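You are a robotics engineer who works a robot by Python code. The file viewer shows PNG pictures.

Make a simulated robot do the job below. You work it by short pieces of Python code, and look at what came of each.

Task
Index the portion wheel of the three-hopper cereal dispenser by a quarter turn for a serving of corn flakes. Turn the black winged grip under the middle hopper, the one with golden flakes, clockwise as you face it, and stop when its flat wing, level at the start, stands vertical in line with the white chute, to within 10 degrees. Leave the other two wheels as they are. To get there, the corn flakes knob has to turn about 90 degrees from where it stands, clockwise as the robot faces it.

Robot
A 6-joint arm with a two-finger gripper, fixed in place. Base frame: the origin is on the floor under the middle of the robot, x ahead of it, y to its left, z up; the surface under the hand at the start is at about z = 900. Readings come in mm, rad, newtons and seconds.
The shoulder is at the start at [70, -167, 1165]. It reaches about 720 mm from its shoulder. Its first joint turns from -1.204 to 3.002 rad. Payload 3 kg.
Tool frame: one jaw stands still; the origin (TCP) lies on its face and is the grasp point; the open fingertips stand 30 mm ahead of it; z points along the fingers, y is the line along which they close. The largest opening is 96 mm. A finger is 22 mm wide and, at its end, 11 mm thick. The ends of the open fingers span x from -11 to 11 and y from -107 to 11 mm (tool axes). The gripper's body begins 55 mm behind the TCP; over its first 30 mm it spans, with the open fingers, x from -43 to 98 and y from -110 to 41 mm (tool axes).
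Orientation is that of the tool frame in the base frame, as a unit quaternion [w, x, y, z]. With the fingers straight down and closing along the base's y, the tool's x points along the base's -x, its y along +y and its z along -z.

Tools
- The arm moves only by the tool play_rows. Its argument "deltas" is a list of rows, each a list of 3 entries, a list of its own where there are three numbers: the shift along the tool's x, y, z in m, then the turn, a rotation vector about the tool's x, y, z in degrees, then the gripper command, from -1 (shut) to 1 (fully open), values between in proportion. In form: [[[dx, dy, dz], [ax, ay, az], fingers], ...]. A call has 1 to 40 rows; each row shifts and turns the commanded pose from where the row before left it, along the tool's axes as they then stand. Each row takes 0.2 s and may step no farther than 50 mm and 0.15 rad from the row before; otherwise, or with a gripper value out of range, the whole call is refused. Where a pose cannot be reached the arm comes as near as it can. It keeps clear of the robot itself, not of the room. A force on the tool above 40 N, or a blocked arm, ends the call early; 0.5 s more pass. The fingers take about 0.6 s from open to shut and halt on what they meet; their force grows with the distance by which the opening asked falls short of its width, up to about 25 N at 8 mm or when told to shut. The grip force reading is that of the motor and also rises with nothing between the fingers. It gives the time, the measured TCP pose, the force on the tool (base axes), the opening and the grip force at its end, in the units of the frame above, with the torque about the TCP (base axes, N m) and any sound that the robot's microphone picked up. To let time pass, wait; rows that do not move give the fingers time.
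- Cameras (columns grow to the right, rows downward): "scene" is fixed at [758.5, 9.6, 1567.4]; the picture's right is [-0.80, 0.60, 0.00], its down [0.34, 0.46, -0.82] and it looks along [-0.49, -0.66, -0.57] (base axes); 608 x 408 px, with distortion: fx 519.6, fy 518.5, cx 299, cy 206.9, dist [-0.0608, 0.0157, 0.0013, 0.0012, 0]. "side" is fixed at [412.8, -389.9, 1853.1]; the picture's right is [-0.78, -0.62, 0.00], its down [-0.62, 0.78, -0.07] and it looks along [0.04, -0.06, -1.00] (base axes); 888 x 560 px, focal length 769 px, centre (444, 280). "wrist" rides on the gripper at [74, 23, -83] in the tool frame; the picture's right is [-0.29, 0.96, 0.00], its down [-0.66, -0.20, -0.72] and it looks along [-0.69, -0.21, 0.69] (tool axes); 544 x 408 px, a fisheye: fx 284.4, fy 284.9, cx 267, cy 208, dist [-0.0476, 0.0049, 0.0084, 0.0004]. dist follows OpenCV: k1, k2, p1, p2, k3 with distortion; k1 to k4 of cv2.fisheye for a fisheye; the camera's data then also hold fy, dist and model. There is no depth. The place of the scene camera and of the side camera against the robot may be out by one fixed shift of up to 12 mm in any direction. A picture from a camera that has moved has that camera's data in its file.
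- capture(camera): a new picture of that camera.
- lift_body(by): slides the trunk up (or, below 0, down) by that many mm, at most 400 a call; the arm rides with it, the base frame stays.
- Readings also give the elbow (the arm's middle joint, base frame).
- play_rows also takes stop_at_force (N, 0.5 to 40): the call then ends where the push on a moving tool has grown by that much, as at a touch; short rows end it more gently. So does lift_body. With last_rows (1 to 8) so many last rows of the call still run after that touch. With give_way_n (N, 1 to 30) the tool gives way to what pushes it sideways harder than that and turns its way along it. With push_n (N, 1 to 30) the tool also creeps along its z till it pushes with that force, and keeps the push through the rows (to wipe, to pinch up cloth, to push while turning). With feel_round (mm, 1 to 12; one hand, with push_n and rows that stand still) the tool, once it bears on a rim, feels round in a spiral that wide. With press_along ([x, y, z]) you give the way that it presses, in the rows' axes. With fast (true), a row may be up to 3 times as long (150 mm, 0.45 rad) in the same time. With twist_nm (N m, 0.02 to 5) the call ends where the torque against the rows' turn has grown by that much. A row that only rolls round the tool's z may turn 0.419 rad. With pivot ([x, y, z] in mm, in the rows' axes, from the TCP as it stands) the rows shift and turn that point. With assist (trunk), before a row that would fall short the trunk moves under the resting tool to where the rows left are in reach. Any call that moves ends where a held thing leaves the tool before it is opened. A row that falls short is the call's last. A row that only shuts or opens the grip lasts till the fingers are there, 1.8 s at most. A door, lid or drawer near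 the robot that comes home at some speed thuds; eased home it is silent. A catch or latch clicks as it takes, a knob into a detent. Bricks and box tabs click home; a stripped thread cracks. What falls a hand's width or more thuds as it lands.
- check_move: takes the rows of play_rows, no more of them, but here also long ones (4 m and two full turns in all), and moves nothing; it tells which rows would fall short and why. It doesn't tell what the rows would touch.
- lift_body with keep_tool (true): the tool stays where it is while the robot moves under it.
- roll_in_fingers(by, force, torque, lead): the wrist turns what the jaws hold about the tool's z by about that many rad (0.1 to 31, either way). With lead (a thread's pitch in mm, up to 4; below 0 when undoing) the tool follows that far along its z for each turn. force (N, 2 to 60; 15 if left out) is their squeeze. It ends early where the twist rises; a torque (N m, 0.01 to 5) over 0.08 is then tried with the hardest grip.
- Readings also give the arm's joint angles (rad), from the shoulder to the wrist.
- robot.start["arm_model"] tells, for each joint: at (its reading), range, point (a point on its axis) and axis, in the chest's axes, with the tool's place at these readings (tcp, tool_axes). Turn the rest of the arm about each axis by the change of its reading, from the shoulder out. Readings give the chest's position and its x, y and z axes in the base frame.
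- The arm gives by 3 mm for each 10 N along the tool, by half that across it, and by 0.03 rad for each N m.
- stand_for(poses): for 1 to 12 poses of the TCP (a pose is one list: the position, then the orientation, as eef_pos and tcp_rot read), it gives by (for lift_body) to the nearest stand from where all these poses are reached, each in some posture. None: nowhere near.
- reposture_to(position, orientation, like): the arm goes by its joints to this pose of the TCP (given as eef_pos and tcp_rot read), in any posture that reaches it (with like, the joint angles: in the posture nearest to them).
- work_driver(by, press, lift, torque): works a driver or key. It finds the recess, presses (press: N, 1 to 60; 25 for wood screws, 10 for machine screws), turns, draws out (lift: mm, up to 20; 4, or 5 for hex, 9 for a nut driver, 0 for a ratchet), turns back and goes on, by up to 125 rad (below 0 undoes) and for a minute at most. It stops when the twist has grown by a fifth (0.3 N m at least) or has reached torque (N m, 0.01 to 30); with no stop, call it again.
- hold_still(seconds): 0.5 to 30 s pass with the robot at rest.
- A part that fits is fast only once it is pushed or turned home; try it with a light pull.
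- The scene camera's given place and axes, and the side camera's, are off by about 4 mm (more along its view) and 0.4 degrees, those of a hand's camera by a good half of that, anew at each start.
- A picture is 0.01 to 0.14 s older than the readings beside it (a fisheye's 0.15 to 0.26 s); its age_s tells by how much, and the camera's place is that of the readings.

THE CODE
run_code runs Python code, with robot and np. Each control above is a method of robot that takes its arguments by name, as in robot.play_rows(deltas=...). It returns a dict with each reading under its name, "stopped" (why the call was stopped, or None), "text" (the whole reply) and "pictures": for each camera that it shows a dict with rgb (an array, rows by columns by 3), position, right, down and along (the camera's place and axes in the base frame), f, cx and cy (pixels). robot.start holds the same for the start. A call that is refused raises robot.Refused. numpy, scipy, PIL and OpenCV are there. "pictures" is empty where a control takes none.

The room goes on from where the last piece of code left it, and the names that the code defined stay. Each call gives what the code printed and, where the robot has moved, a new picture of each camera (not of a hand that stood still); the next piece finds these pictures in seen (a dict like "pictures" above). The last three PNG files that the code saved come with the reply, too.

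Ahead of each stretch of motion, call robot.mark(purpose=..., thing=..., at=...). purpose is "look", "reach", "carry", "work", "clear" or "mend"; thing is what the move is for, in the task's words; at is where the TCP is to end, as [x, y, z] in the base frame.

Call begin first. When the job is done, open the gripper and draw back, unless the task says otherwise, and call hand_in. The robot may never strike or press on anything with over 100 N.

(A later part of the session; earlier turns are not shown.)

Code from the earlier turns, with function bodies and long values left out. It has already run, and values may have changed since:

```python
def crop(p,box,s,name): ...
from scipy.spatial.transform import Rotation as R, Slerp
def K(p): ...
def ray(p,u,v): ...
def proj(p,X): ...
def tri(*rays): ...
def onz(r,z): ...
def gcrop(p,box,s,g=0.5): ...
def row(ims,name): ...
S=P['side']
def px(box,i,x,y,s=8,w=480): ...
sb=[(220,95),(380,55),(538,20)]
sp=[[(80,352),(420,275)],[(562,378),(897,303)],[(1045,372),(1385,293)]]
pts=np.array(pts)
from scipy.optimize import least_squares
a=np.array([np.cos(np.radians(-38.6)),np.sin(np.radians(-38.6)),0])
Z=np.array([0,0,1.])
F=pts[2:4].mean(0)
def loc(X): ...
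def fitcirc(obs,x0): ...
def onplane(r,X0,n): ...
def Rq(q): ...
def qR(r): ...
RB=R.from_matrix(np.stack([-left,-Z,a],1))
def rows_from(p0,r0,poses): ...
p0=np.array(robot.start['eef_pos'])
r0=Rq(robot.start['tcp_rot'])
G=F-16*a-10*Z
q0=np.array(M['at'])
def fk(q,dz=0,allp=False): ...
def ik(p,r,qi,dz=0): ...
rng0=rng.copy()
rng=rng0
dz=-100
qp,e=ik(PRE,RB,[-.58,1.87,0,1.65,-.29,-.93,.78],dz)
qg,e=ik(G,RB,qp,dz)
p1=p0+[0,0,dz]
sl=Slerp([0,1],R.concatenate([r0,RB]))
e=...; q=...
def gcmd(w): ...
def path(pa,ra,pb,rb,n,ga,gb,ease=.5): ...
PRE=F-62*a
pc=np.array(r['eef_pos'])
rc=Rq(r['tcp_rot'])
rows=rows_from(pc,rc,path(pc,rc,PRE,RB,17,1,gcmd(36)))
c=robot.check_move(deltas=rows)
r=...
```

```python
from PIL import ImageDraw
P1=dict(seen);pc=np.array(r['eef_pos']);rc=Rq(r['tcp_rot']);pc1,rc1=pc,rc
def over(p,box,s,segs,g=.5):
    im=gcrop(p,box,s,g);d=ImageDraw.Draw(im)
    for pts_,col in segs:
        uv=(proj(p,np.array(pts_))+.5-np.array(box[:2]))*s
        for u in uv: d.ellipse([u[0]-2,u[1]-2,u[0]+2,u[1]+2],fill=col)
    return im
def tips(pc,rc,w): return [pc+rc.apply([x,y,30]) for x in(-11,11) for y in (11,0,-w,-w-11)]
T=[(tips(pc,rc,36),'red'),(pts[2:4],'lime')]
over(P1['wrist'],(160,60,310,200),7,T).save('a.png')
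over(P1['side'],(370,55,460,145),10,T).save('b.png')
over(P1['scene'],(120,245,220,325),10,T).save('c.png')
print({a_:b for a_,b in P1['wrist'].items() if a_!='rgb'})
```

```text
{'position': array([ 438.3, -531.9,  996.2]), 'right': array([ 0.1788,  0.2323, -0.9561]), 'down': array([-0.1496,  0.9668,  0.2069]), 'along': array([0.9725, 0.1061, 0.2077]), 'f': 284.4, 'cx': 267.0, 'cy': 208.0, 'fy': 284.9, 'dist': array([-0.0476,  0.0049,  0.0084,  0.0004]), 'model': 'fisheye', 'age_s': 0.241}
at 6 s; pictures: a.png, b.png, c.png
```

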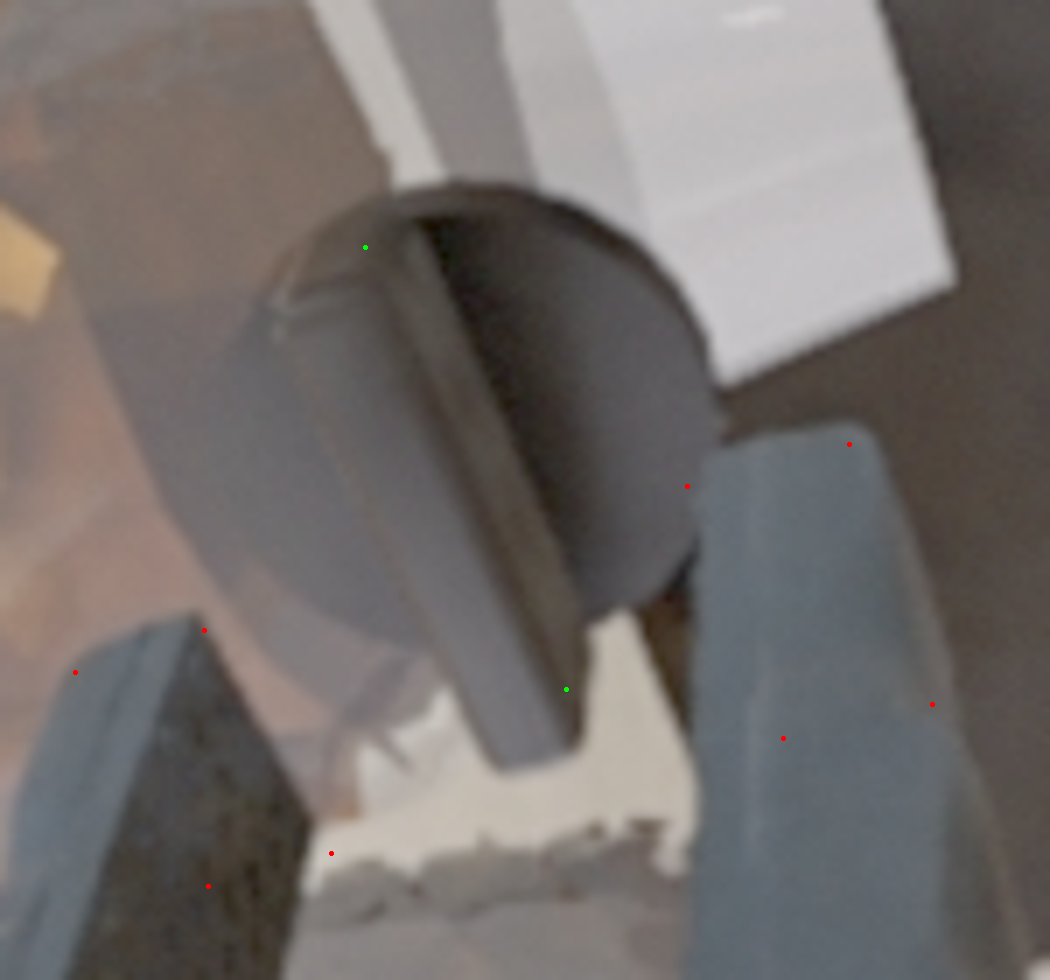

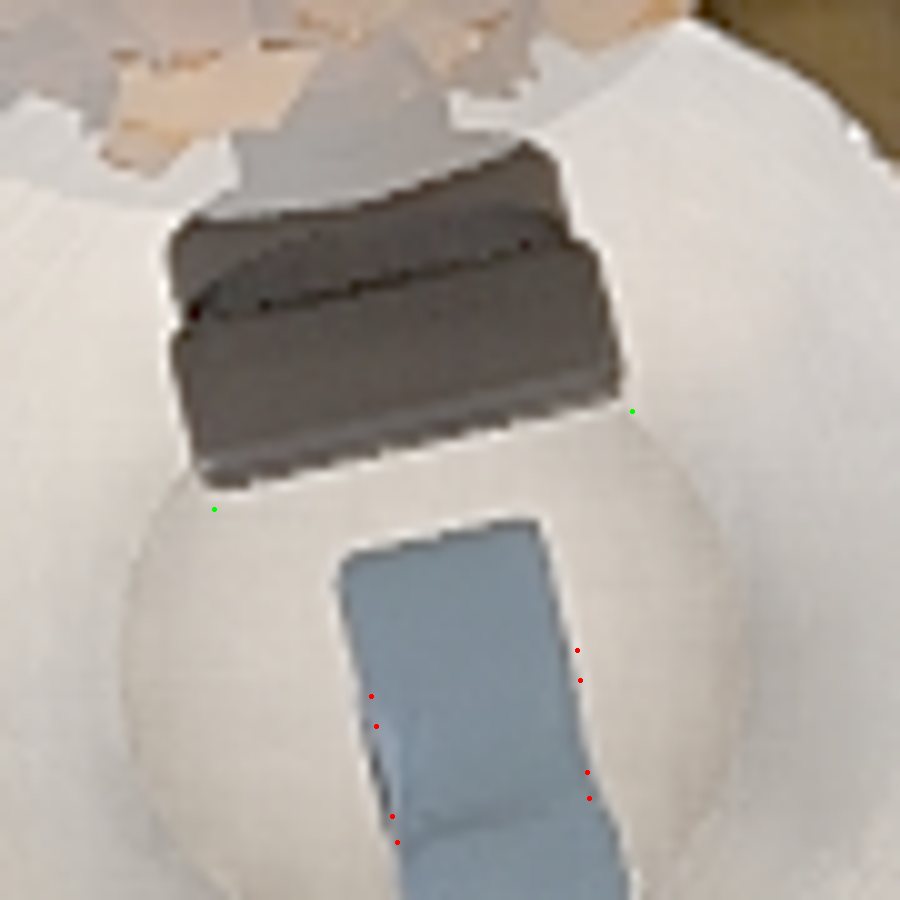

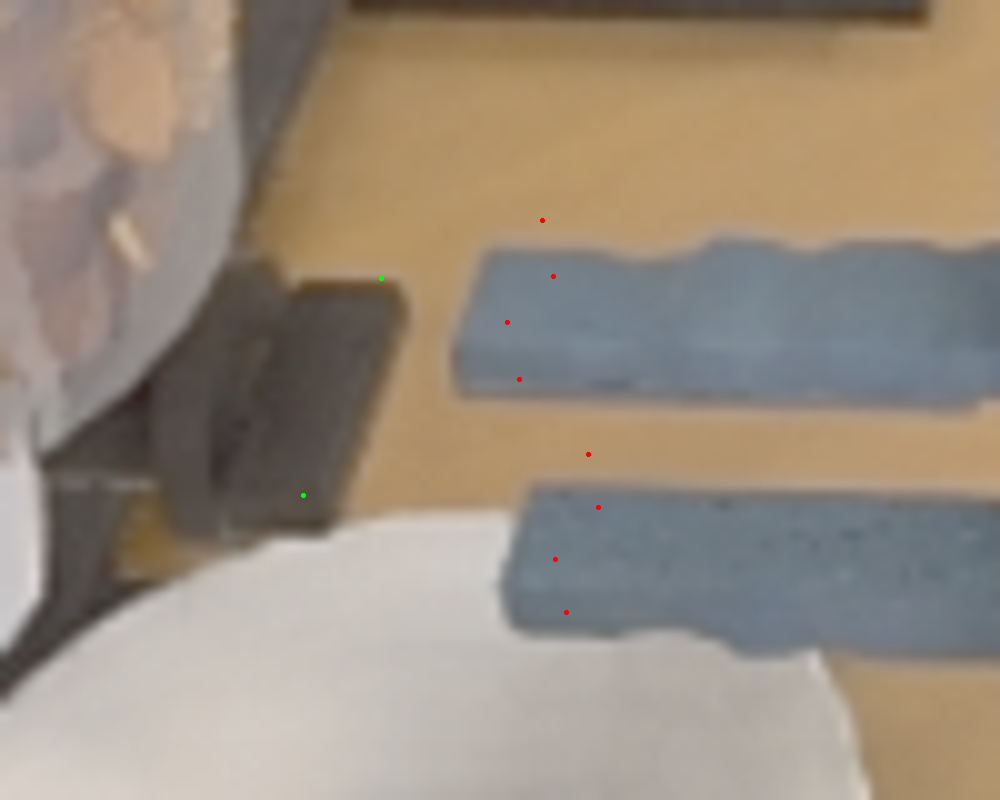

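```python
def U(box,s,x,y): return np.array([box[0]+x/s-.5,box[1]+y/s-.5])
bx={'wrist':((160,60),7),'side':((370,55),10),'scene':((120,245),10)}
fo={'side':[((-11,-47),(338,555)),((11,-47),(540,515))],
    'scene':[((11,-47),(487,248)),((-11,-47),(450,345)),((-11,-36),(458,397)),((11,0),(532,485)),((-11,0),(500,582)),((-11,11),(510,633))],
    'wrist':[((11,-36),(197,608)),((-11,-36),(315,825)),((11,0),(703,455)),((11,11),(868,418))]}
# wing corners: (side +1 left, up +1, back 0/1)
wo={'wrist':[((-1,1,0),(275,312)),((-1,-1,0),(372,275)),((1,1,0),(497,777)),((1,-1,0),(584,752)),((-1,-1,1),(415,218)),((1,-1,1),(592,620))],
    'side':[((1,1,0),(198,470)),((-1,1,0),(622,372)),((1,-1,0),(204,495)),((-1,-1,0),(626,397)),((1,1,1),(166,335)),((-1,1,1),(592,238))],
    'scene':[((-1,1,0),(405,282)),((1,1,0),(325,500)),((1,-1,0),(331,533)),((-1,1,1),(297,282)),((1,-1,1),(228,530))]}
def wing(x,c):
    aa=np.array([np.cos(x[6]),np.sin(x[6]),0]);ll=np.cross(Z,aa)
    return x[:3]+ll*c[0]*x[3]/2+Z*c[1]*x[4]/2+aa*c[2]*x[5]
def cam(k,x):
    i=['side','scene','wrist'].index(k);p=dict(P1[k]);d=x[7+6*i:13+6*i];Rr=R.from_rotvec(np.radians(d[3:]))
    p['position']=p['position']+d[:3]+(x[25:28] if i<2 else 0)
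    for n in('right','down','along'):p[n]=Rr.apply(p[n])
    return p
def res(x):
    o=[]
    for k in fo:
        p=cam(k,x);sg=1.5 if k=='wrist' else .5
        for t,uv in fo[k]: o+=list((proj(p,pc1+rc1.apply([t[0],t[1],30+x[28]]))[0]-U(*bx[k],*uv))/sg)
        for c,uv in wo[k]: o+=list((proj(p,wing(x,c))[0]-U(*bx[k],*uv))/(1 if k=='wrist' else .5))
    o+=list(x[7:]/np.array([3,3,3,.3,.3,.3]*2+[1.5]*3+[.2]*3+[7]*3+[1]))
    return o
s=least_squares(res,np.r_[F,46,8,17,np.radians(-38.6),np.zeros(22)]);x=s.x;xf=x
print(x[:6].round(1),np.degrees(x[6]),x[7:].round(1),np.abs(s.fun).max())
print('sd',np.sqrt(np.diag(np.linalg.inv(s.jac.T@s.jac)))[:7].round(3))
print('wing front centre in tool',rc1.inv().apply(x[:3]-pc1))
print('tool axes',rc1.as_matrix().T.round(4),np.degrees(np.arctan2(*rc1.as_matrix()[1::-1,2])))
pp=np.array([onz(ray(cam('side',x),*px(sb[i],i,*sp[i][j])),x[2]) for i in range(3) for j in range(2)])
d=np.linalg.svd(pp-pp.mean(0))[2][0];print(np.degrees(np.arctan2(d[1],d[0]))+90)
```

```text
[ 587.1 -557.6 1043.5   45.9    7.8   15.6] -38.39404582275163 [-1.5  1.  -1.4  0.2  0.2 -0.   0.2 -0.1  1.2 -0.2  0.1 -0.   0.8  1.3  0.8 -0.1  0.   0.1 -7.   5.1 -0.9  0.3] 3.307761818004792
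sd [0.767 0.64  0.375 0.396 0.428 0.378 0.008]
wing front centre in tool [  0.26086509 -24.62932662  48.51442662]
tool axes [[-0.623  -0.7822  0.0001]
 [-0.005   0.0039 -1.    ]
 [ 0.7822 -0.623  -0.0063]] -38.536846602383456
-38.40759864456908
at 6 s; pictures: none, as the robot has not moved
```

```python
Fw=xf[:3].copy();a=np.array([np.cos(np.radians(-38.4)),np.sin(np.radians(-38.4)),0]);left=np.cross(Z,a)
RB0=RB;RB=R.from_matrix(np.stack([-left,-Z,a],1))
G=Fw-17*a-4*Z
robot.mark(purpose='reach',thing='black winged grip under the middle hopper',at=G.round(1).tolist())
poses=[(G-26*a-15*Z,RB,gcmd(32)),(G-16*a-7*Z,RB,gcmd(28)),(G-6*a-3.5*Z,RB,gcmd(24)),(G-2.5*Z,RB,gcmd(20))]
r=robot.play_rows(deltas=rows_from(pc,rc,poses),stop_at_force=6);print(r['text'])
```

```text
clock: 8.1
eef_pos: [573.7, -546.6, 1036.8]
tcp_rot: [-0.308, 0.305, -0.636, 0.638]
ft_force: [-0.8, -0.5, 0.5]
ft_torque: [0.01, 0.03, 0.03]
gripper_width: 19.8
finger_force: 0.1
joint angles: [-0.747, 2.115, 0.0, 1.353, -0.201, -0.754, 1.035]
elbow: [181.9, -389.6, 1145.6]
joints allow a turn about the tool's z of: [1.92, -4.014]
trunk travel left (down, up): [-642.0, 298.0]
chest position: [1.4, -3.3, 1065.0]
chest axes: [[1.0, 0.0, -0.0009], [0.0, 1.0, 0.0028], [0.0009, -0.0028, 1.0]]
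at 8 s; pictures: scene, wrist, side
```

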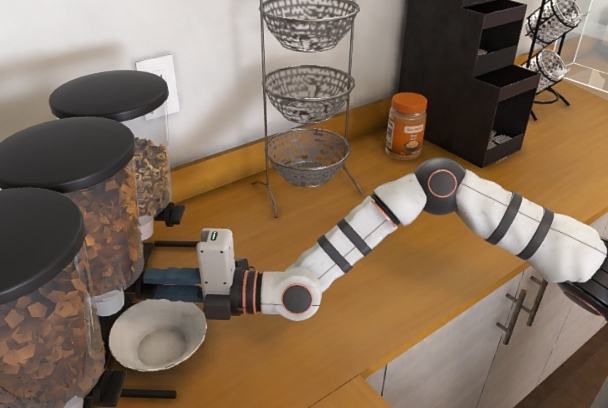

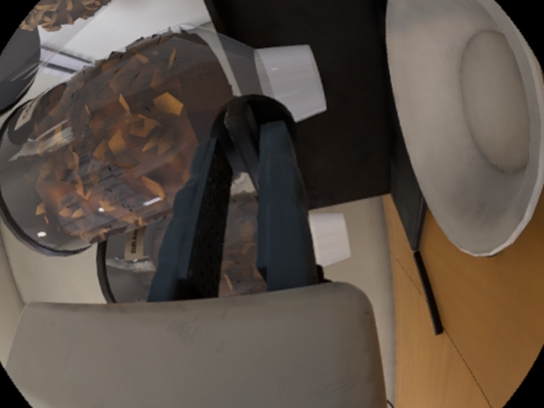

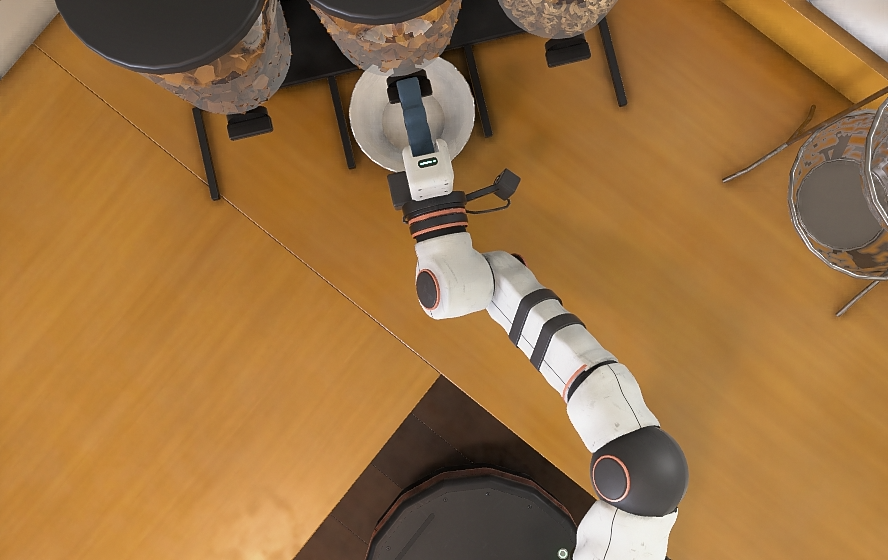

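```python
def corr(k,p):
    i=['side','scene','wrist'].index(k);p=dict(p);d=xf[7+6*i:13+6*i].copy()
    if i==2:
        T_=rc*rc1.inv();d=np.r_[T_.apply(d[:3]),T_.apply(d[3:])]
    Rr=R.from_rotvec(np.radians(d[3:]));p['position']=p['position']+d[:3]+(xf[25:28] if i<2 else 0)
    for n in('right','down','along'):p[n]=Rr.apply(p[n])
    return p
pc=np.array(r['eef_pos']);rc=Rq(r['tcp_rot']);P2=dict(seen)
WC=np.array([wing(xf,(i,j,k)) for i in(-1,1) for j in(-1,1) for k in(0,1)])
T=[(tips(pc,rc,19.8),'red'),(WC,'lime')]
over(corr('wrist',seen['wrist']),(180,80,320,210),7,T).save('a.png')
row([over(corr('side',seen['side']),(375,55,445,125),10,T),over(corr('scene',seen['scene']),(120,250,190,320),10,T)],'b.png')
print(rc.inv().apply(Fw-pc))
```

```text
[ 0.23001058 -6.64643514 17.38594071]
at 8 s; pictures: a.png, b.png
```

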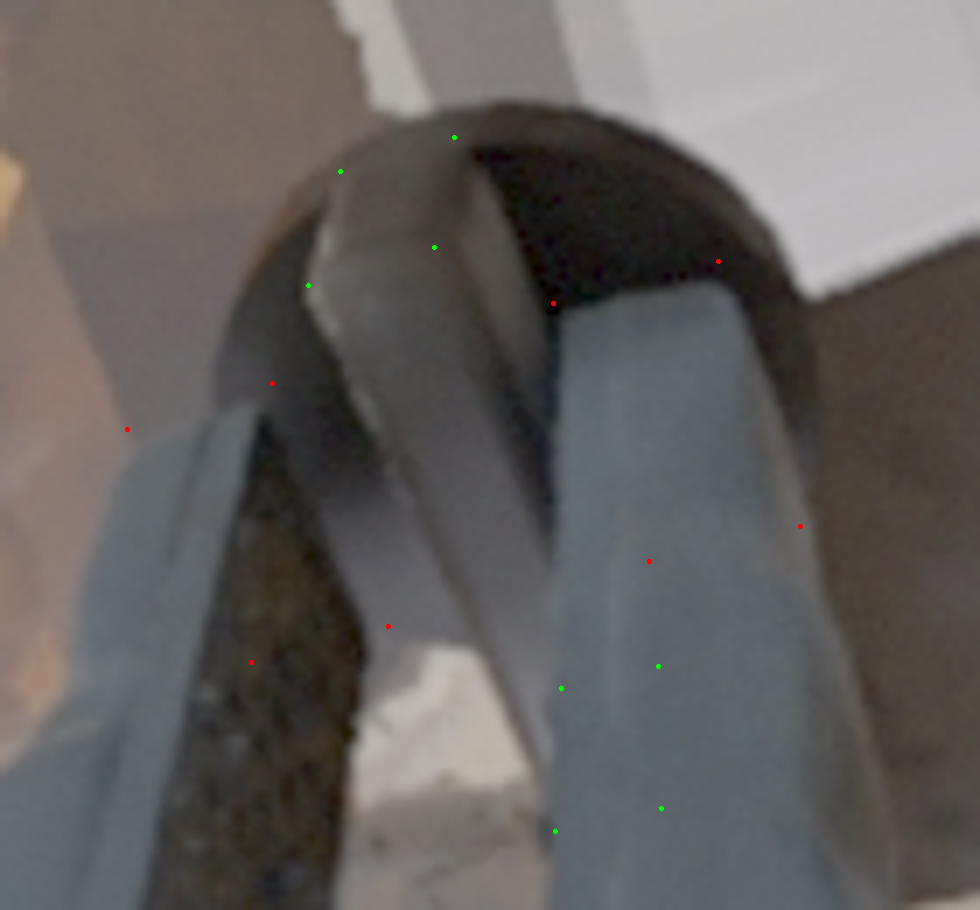

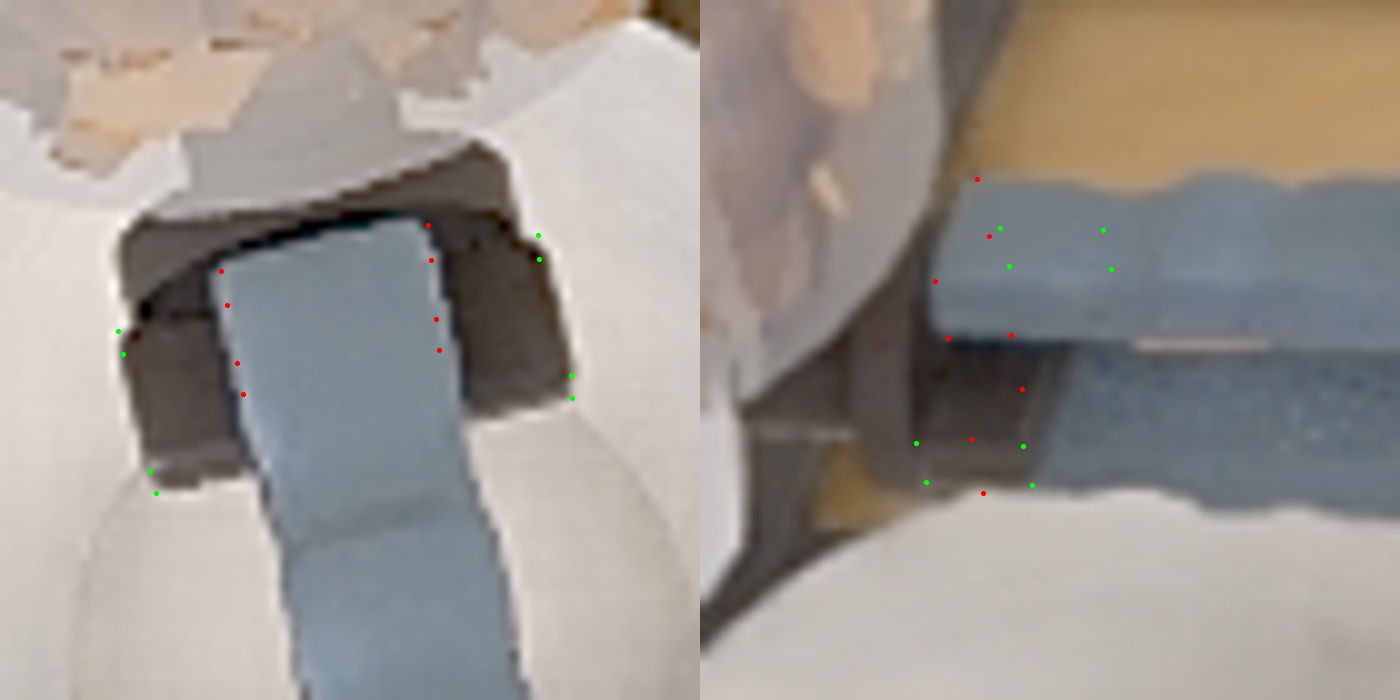

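```python
r=robot.play_rows(deltas=[[[0,-0.002,0.0004],[0,0,0],gcmd(14)],[[0,0,0],[0,0,0],-1],[[0,0,0],[0,0,0],-1]]);print(r['text'])
```

```text
clock: 8.9
eef_pos: [574.0, -546.5, 1036.8]
tcp_rot: [-0.307, 0.306, -0.637, 0.638]
ft_force: [0.2, 0.2, 0.6]
mean force: [-0.96, 0.68, -0.25]
ft_torque: [0.05, 0.02, 0.01]
gripper_width: 9.9
finger_force: 24.4
joint angles: [-0.744, 2.115, 0.0, 1.354, -0.197, -0.749, 1.028]
elbow: [180.8, -390.8, 1143.9]
joints allow a turn about the tool's z of: [1.92, -4.014]
trunk travel left (down, up): [-642.0, 298.0]
chest position: [1.2, -3.3, 1065.0]
chest axes: [[1.0, 0.0, -0.0007], [0.0, 1.0, 0.0029], [0.0007, -0.0029, 1.0]]
at 9 s; pictures: scene, wrist, side
```

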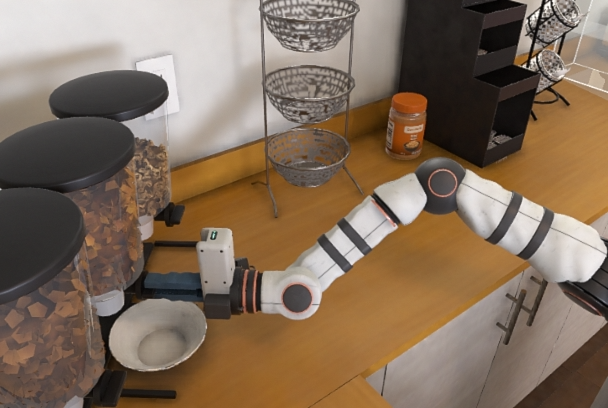

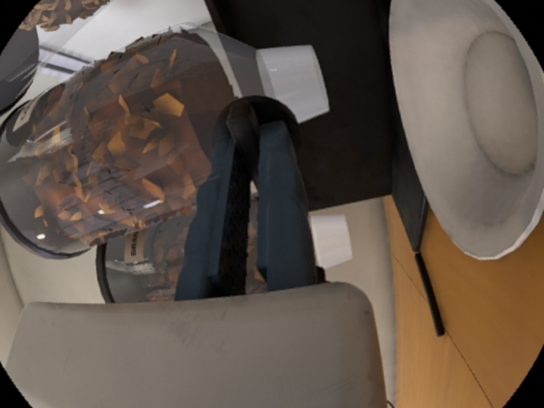

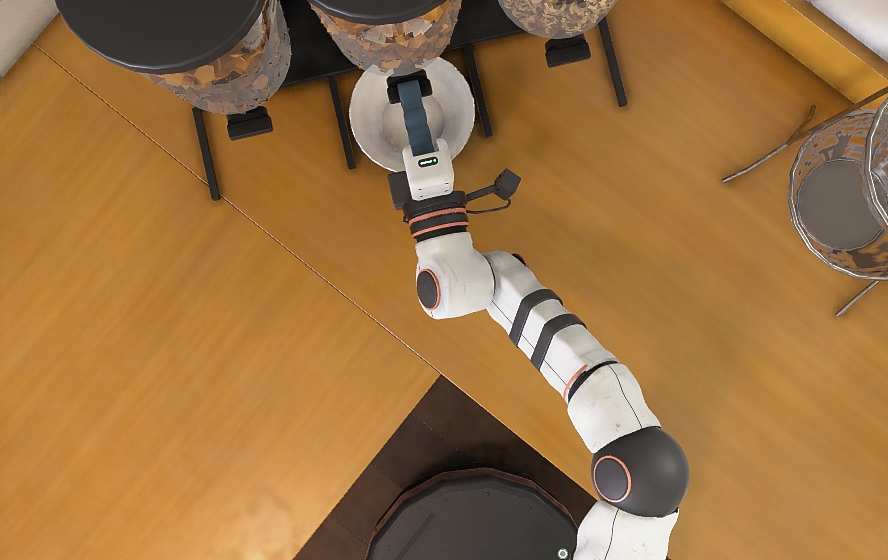

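```python
pc=np.array(r['eef_pos']);rc=Rq(r['tcp_rot']);pg,rg=pc,rc
end=pc+rc.apply([-5,-5,0])
robot.mark(purpose='work',thing='black winged grip under the middle hopper',at=end.round(1).tolist())
steps=[3,6]+[8]*9+[6,3];print(sum(steps))
r=robot.play_rows(deltas=[[[0,0,0],[0,0,s_],-1] for s_ in steps],pivot=[0,-5,23],twist_nm=1.2);print(r['text'])
pc=np.array(r['eef_pos']);rc=Rq(r['tcp_rot']);print(np.degrees((rg.inv()*rc).as_rotvec()),end)
```

```text
90
clock: 11.8
eef_pos: [576.9, -542.5, 1041.9]
tcp_rot: [0.668, 0.231, 0.668, -0.232]
ft_force: [-2.7, -0.2, -2.7]
ft_torque: [0.04, 0.05, 0.3]
gripper_width: 9.7
finger_force: 25.2
joint angles: [-0.733, 2.128, 0.0, 1.36, -0.178, -0.742, 2.581]
elbow: [182.6, -388.7, 1148.0]
joints allow a turn about the tool's z of: [0.349, -5.585]
trunk travel left (down, up): [-642.0, 298.0]
chest position: [0.2, -4.9, 1064.1]
chest axes: [[1.0, 0.0, -0.0002], [0.0, 1.0, 0.0034], [0.0002, -0.0034, 1.0]]
[-0.39121336 -0.26335338 89.88556244] [ 577.11302711 -542.59153811 1041.8032977 ]
at 12 s; pictures: scene, wrist, side
```

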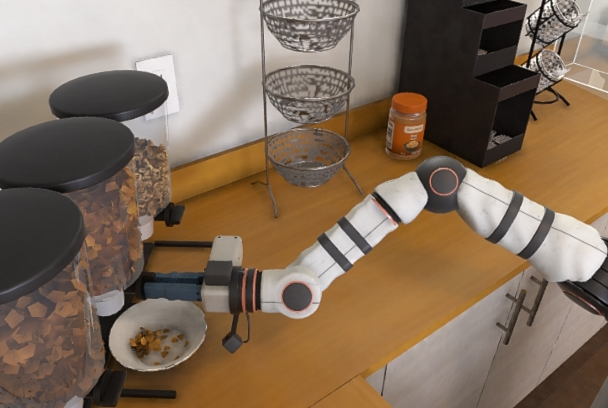

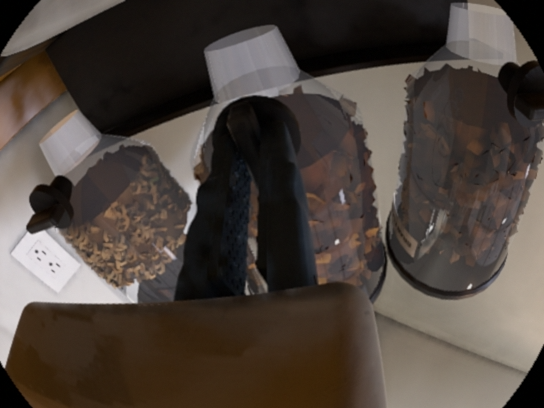

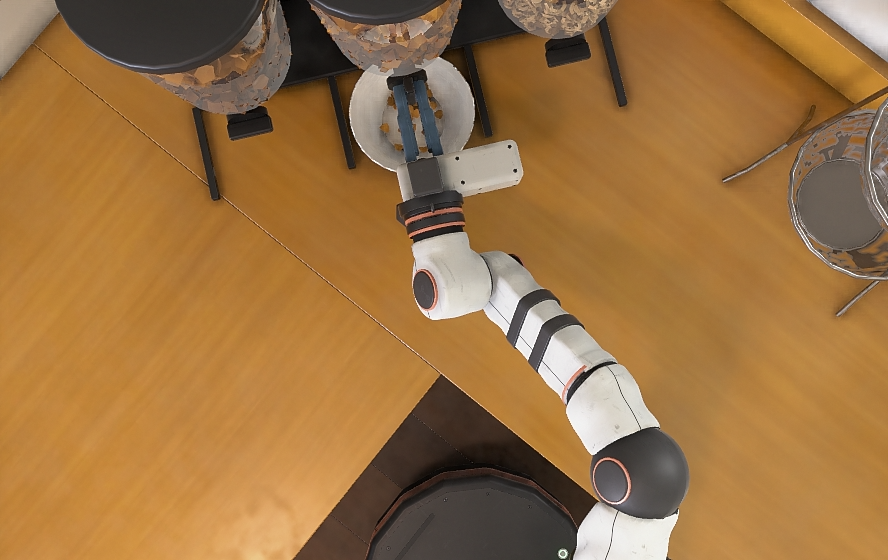

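```python
end=pc+rc.apply([-10,2,-90])
robot.mark(purpose='clear',thing='black winged grip under the middle hopper',at=end.round(1).tolist())
rows=[[[0,0,0],[0,0,0],gcmd(28)],[[0,0.002,-0.004],[0,0,0],gcmd(42)],[[0,0,-0.016],[0,0,0],gcmd(60)],[[-0.004,0,-0.028],[0,0,0],gcmd(80)],[[-0.004,0,-0.028],[0,0,0],1],[[-0.002,0,-0.014],[0,0,0],1]]
c=robot.check_move(deltas=rows);print(c['text'])
if 'every row' in c['text']:
    r=robot.play_rows(deltas=rows);print(r['text'])
```

```text
every row is in reach
clock: 14.1
eef_pos: [506.9, -484.9, 1054.6]
tcp_rot: [0.669, 0.23, 0.666, -0.237]
ft_force: [0.4, 0.5, -0.1]
ft_torque: [0.0, 0.01, -0.03]
gripper_width: 95.9
finger_force: 0.0
joint angles: [-0.258, 1.613, 0.0, 1.873, -0.218, -1.007, 1.876]
elbow: [97.2, -427.8, 1066.0]
joints allow a turn about the tool's z of: [1.047, -4.887]
trunk travel left (down, up): [-642.0, 298.0]
chest position: [1.2, -3.2, 1064.9]
chest axes: [[1.0, 0.0001, -0.0003], [-0.0001, 1.0, 0.0027], [0.0003, -0.0027, 1.0]]
at 14 s; pictures: scene, wrist, side
```

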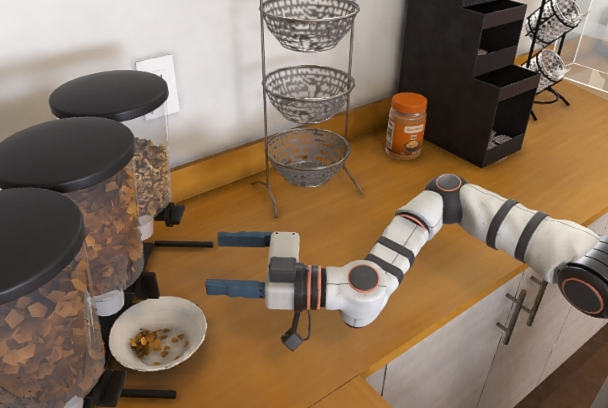

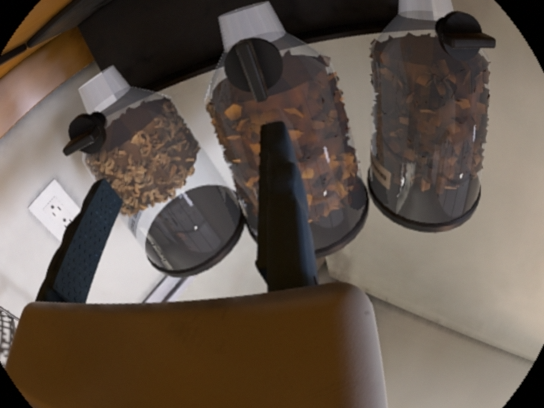

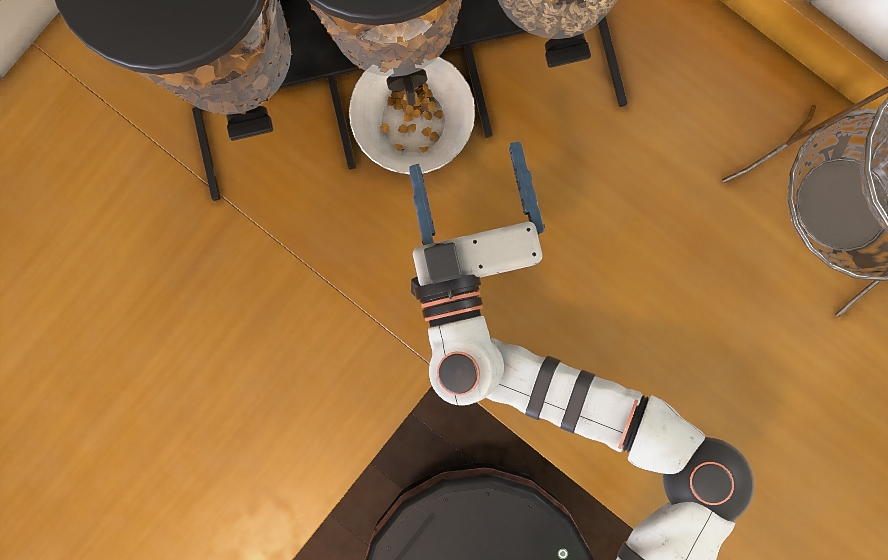

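```python
pc=np.array(r['eef_pos']);rc=Rq(r['tcp_rot'])
Fc=Fw.copy();Fc[2]=1043
V=np.array([Fc+Z*i*23+left*j*4.5 for i in(-1,0,1) for j in(-1,1)])
over(corr('wrist',seen['wrist']),(195,0,315,120),8,[(V,'lime')]).save('a.png')
row([over(corr('side',seen['side']),(375,55,445,125),10,[(V,'lime')]),over(corr('scene',seen['scene']),(120,250,190,320),10,[(V,'lime')])],'b.png')
```

```text
at 14 s; pictures: a.png, b.png
```

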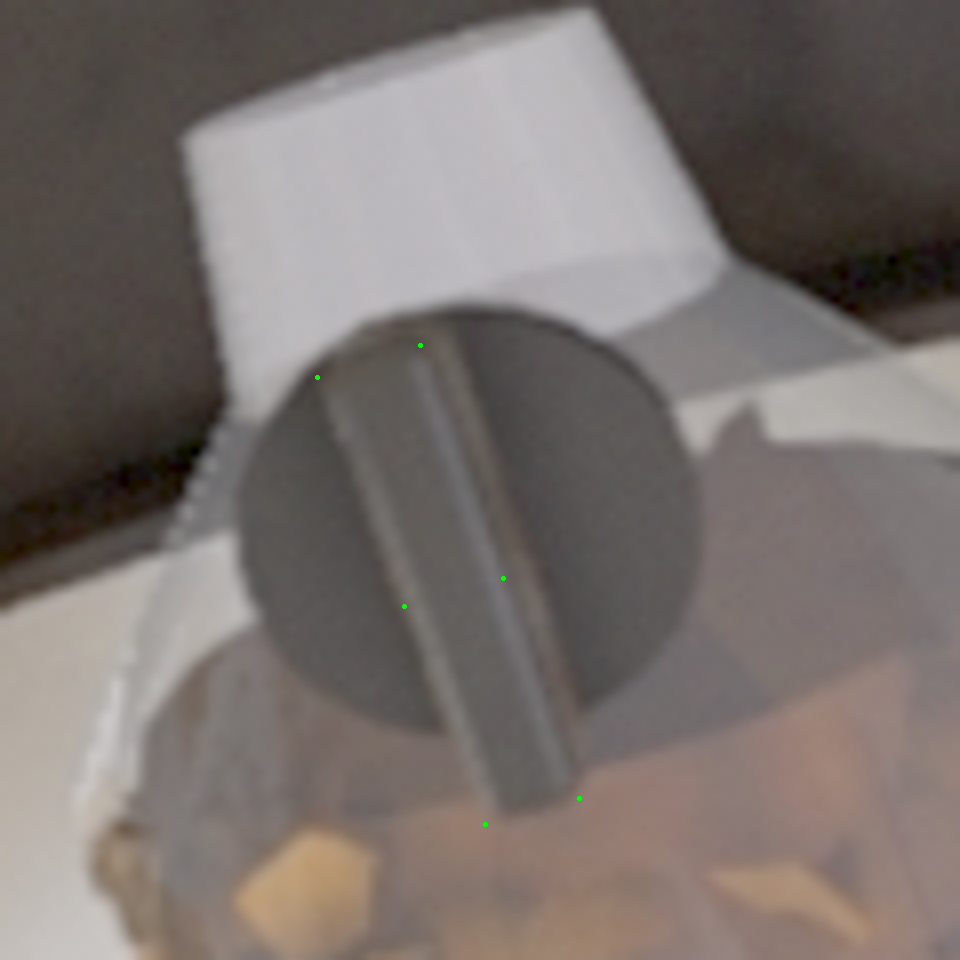

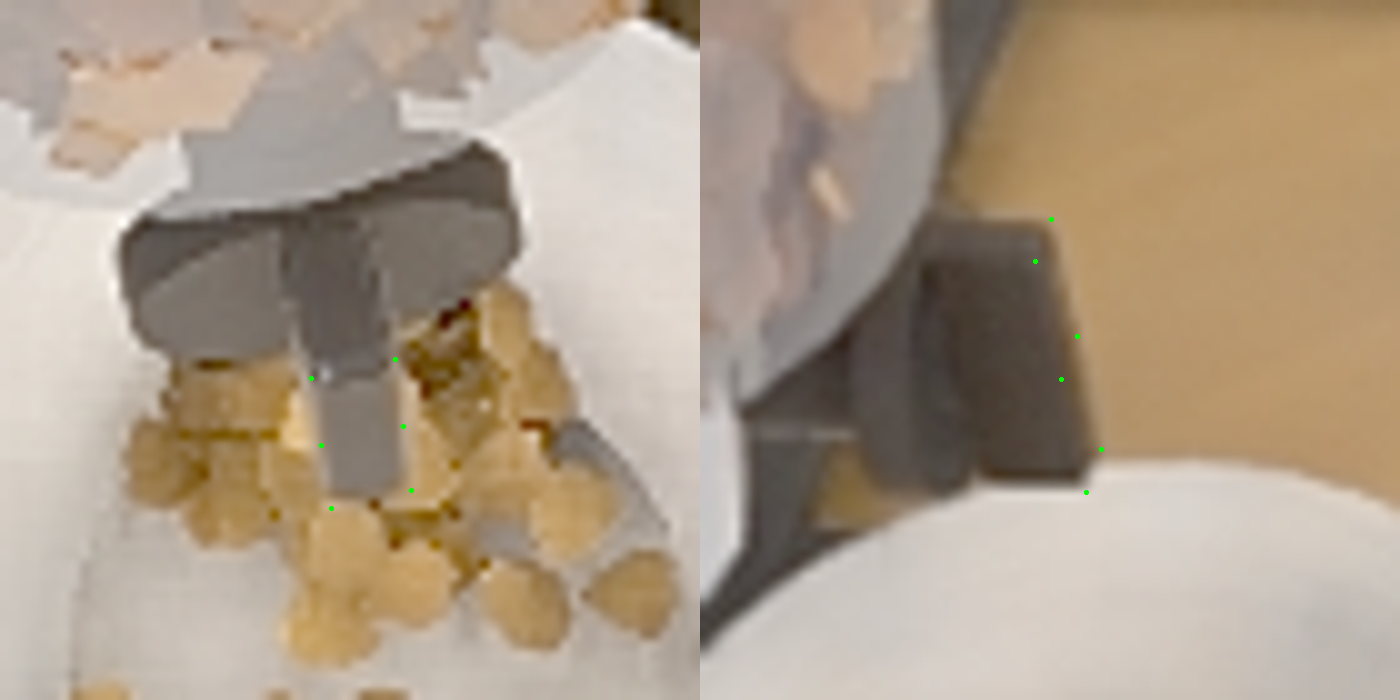

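Request:
hand_in()

```text
Handed in.
```

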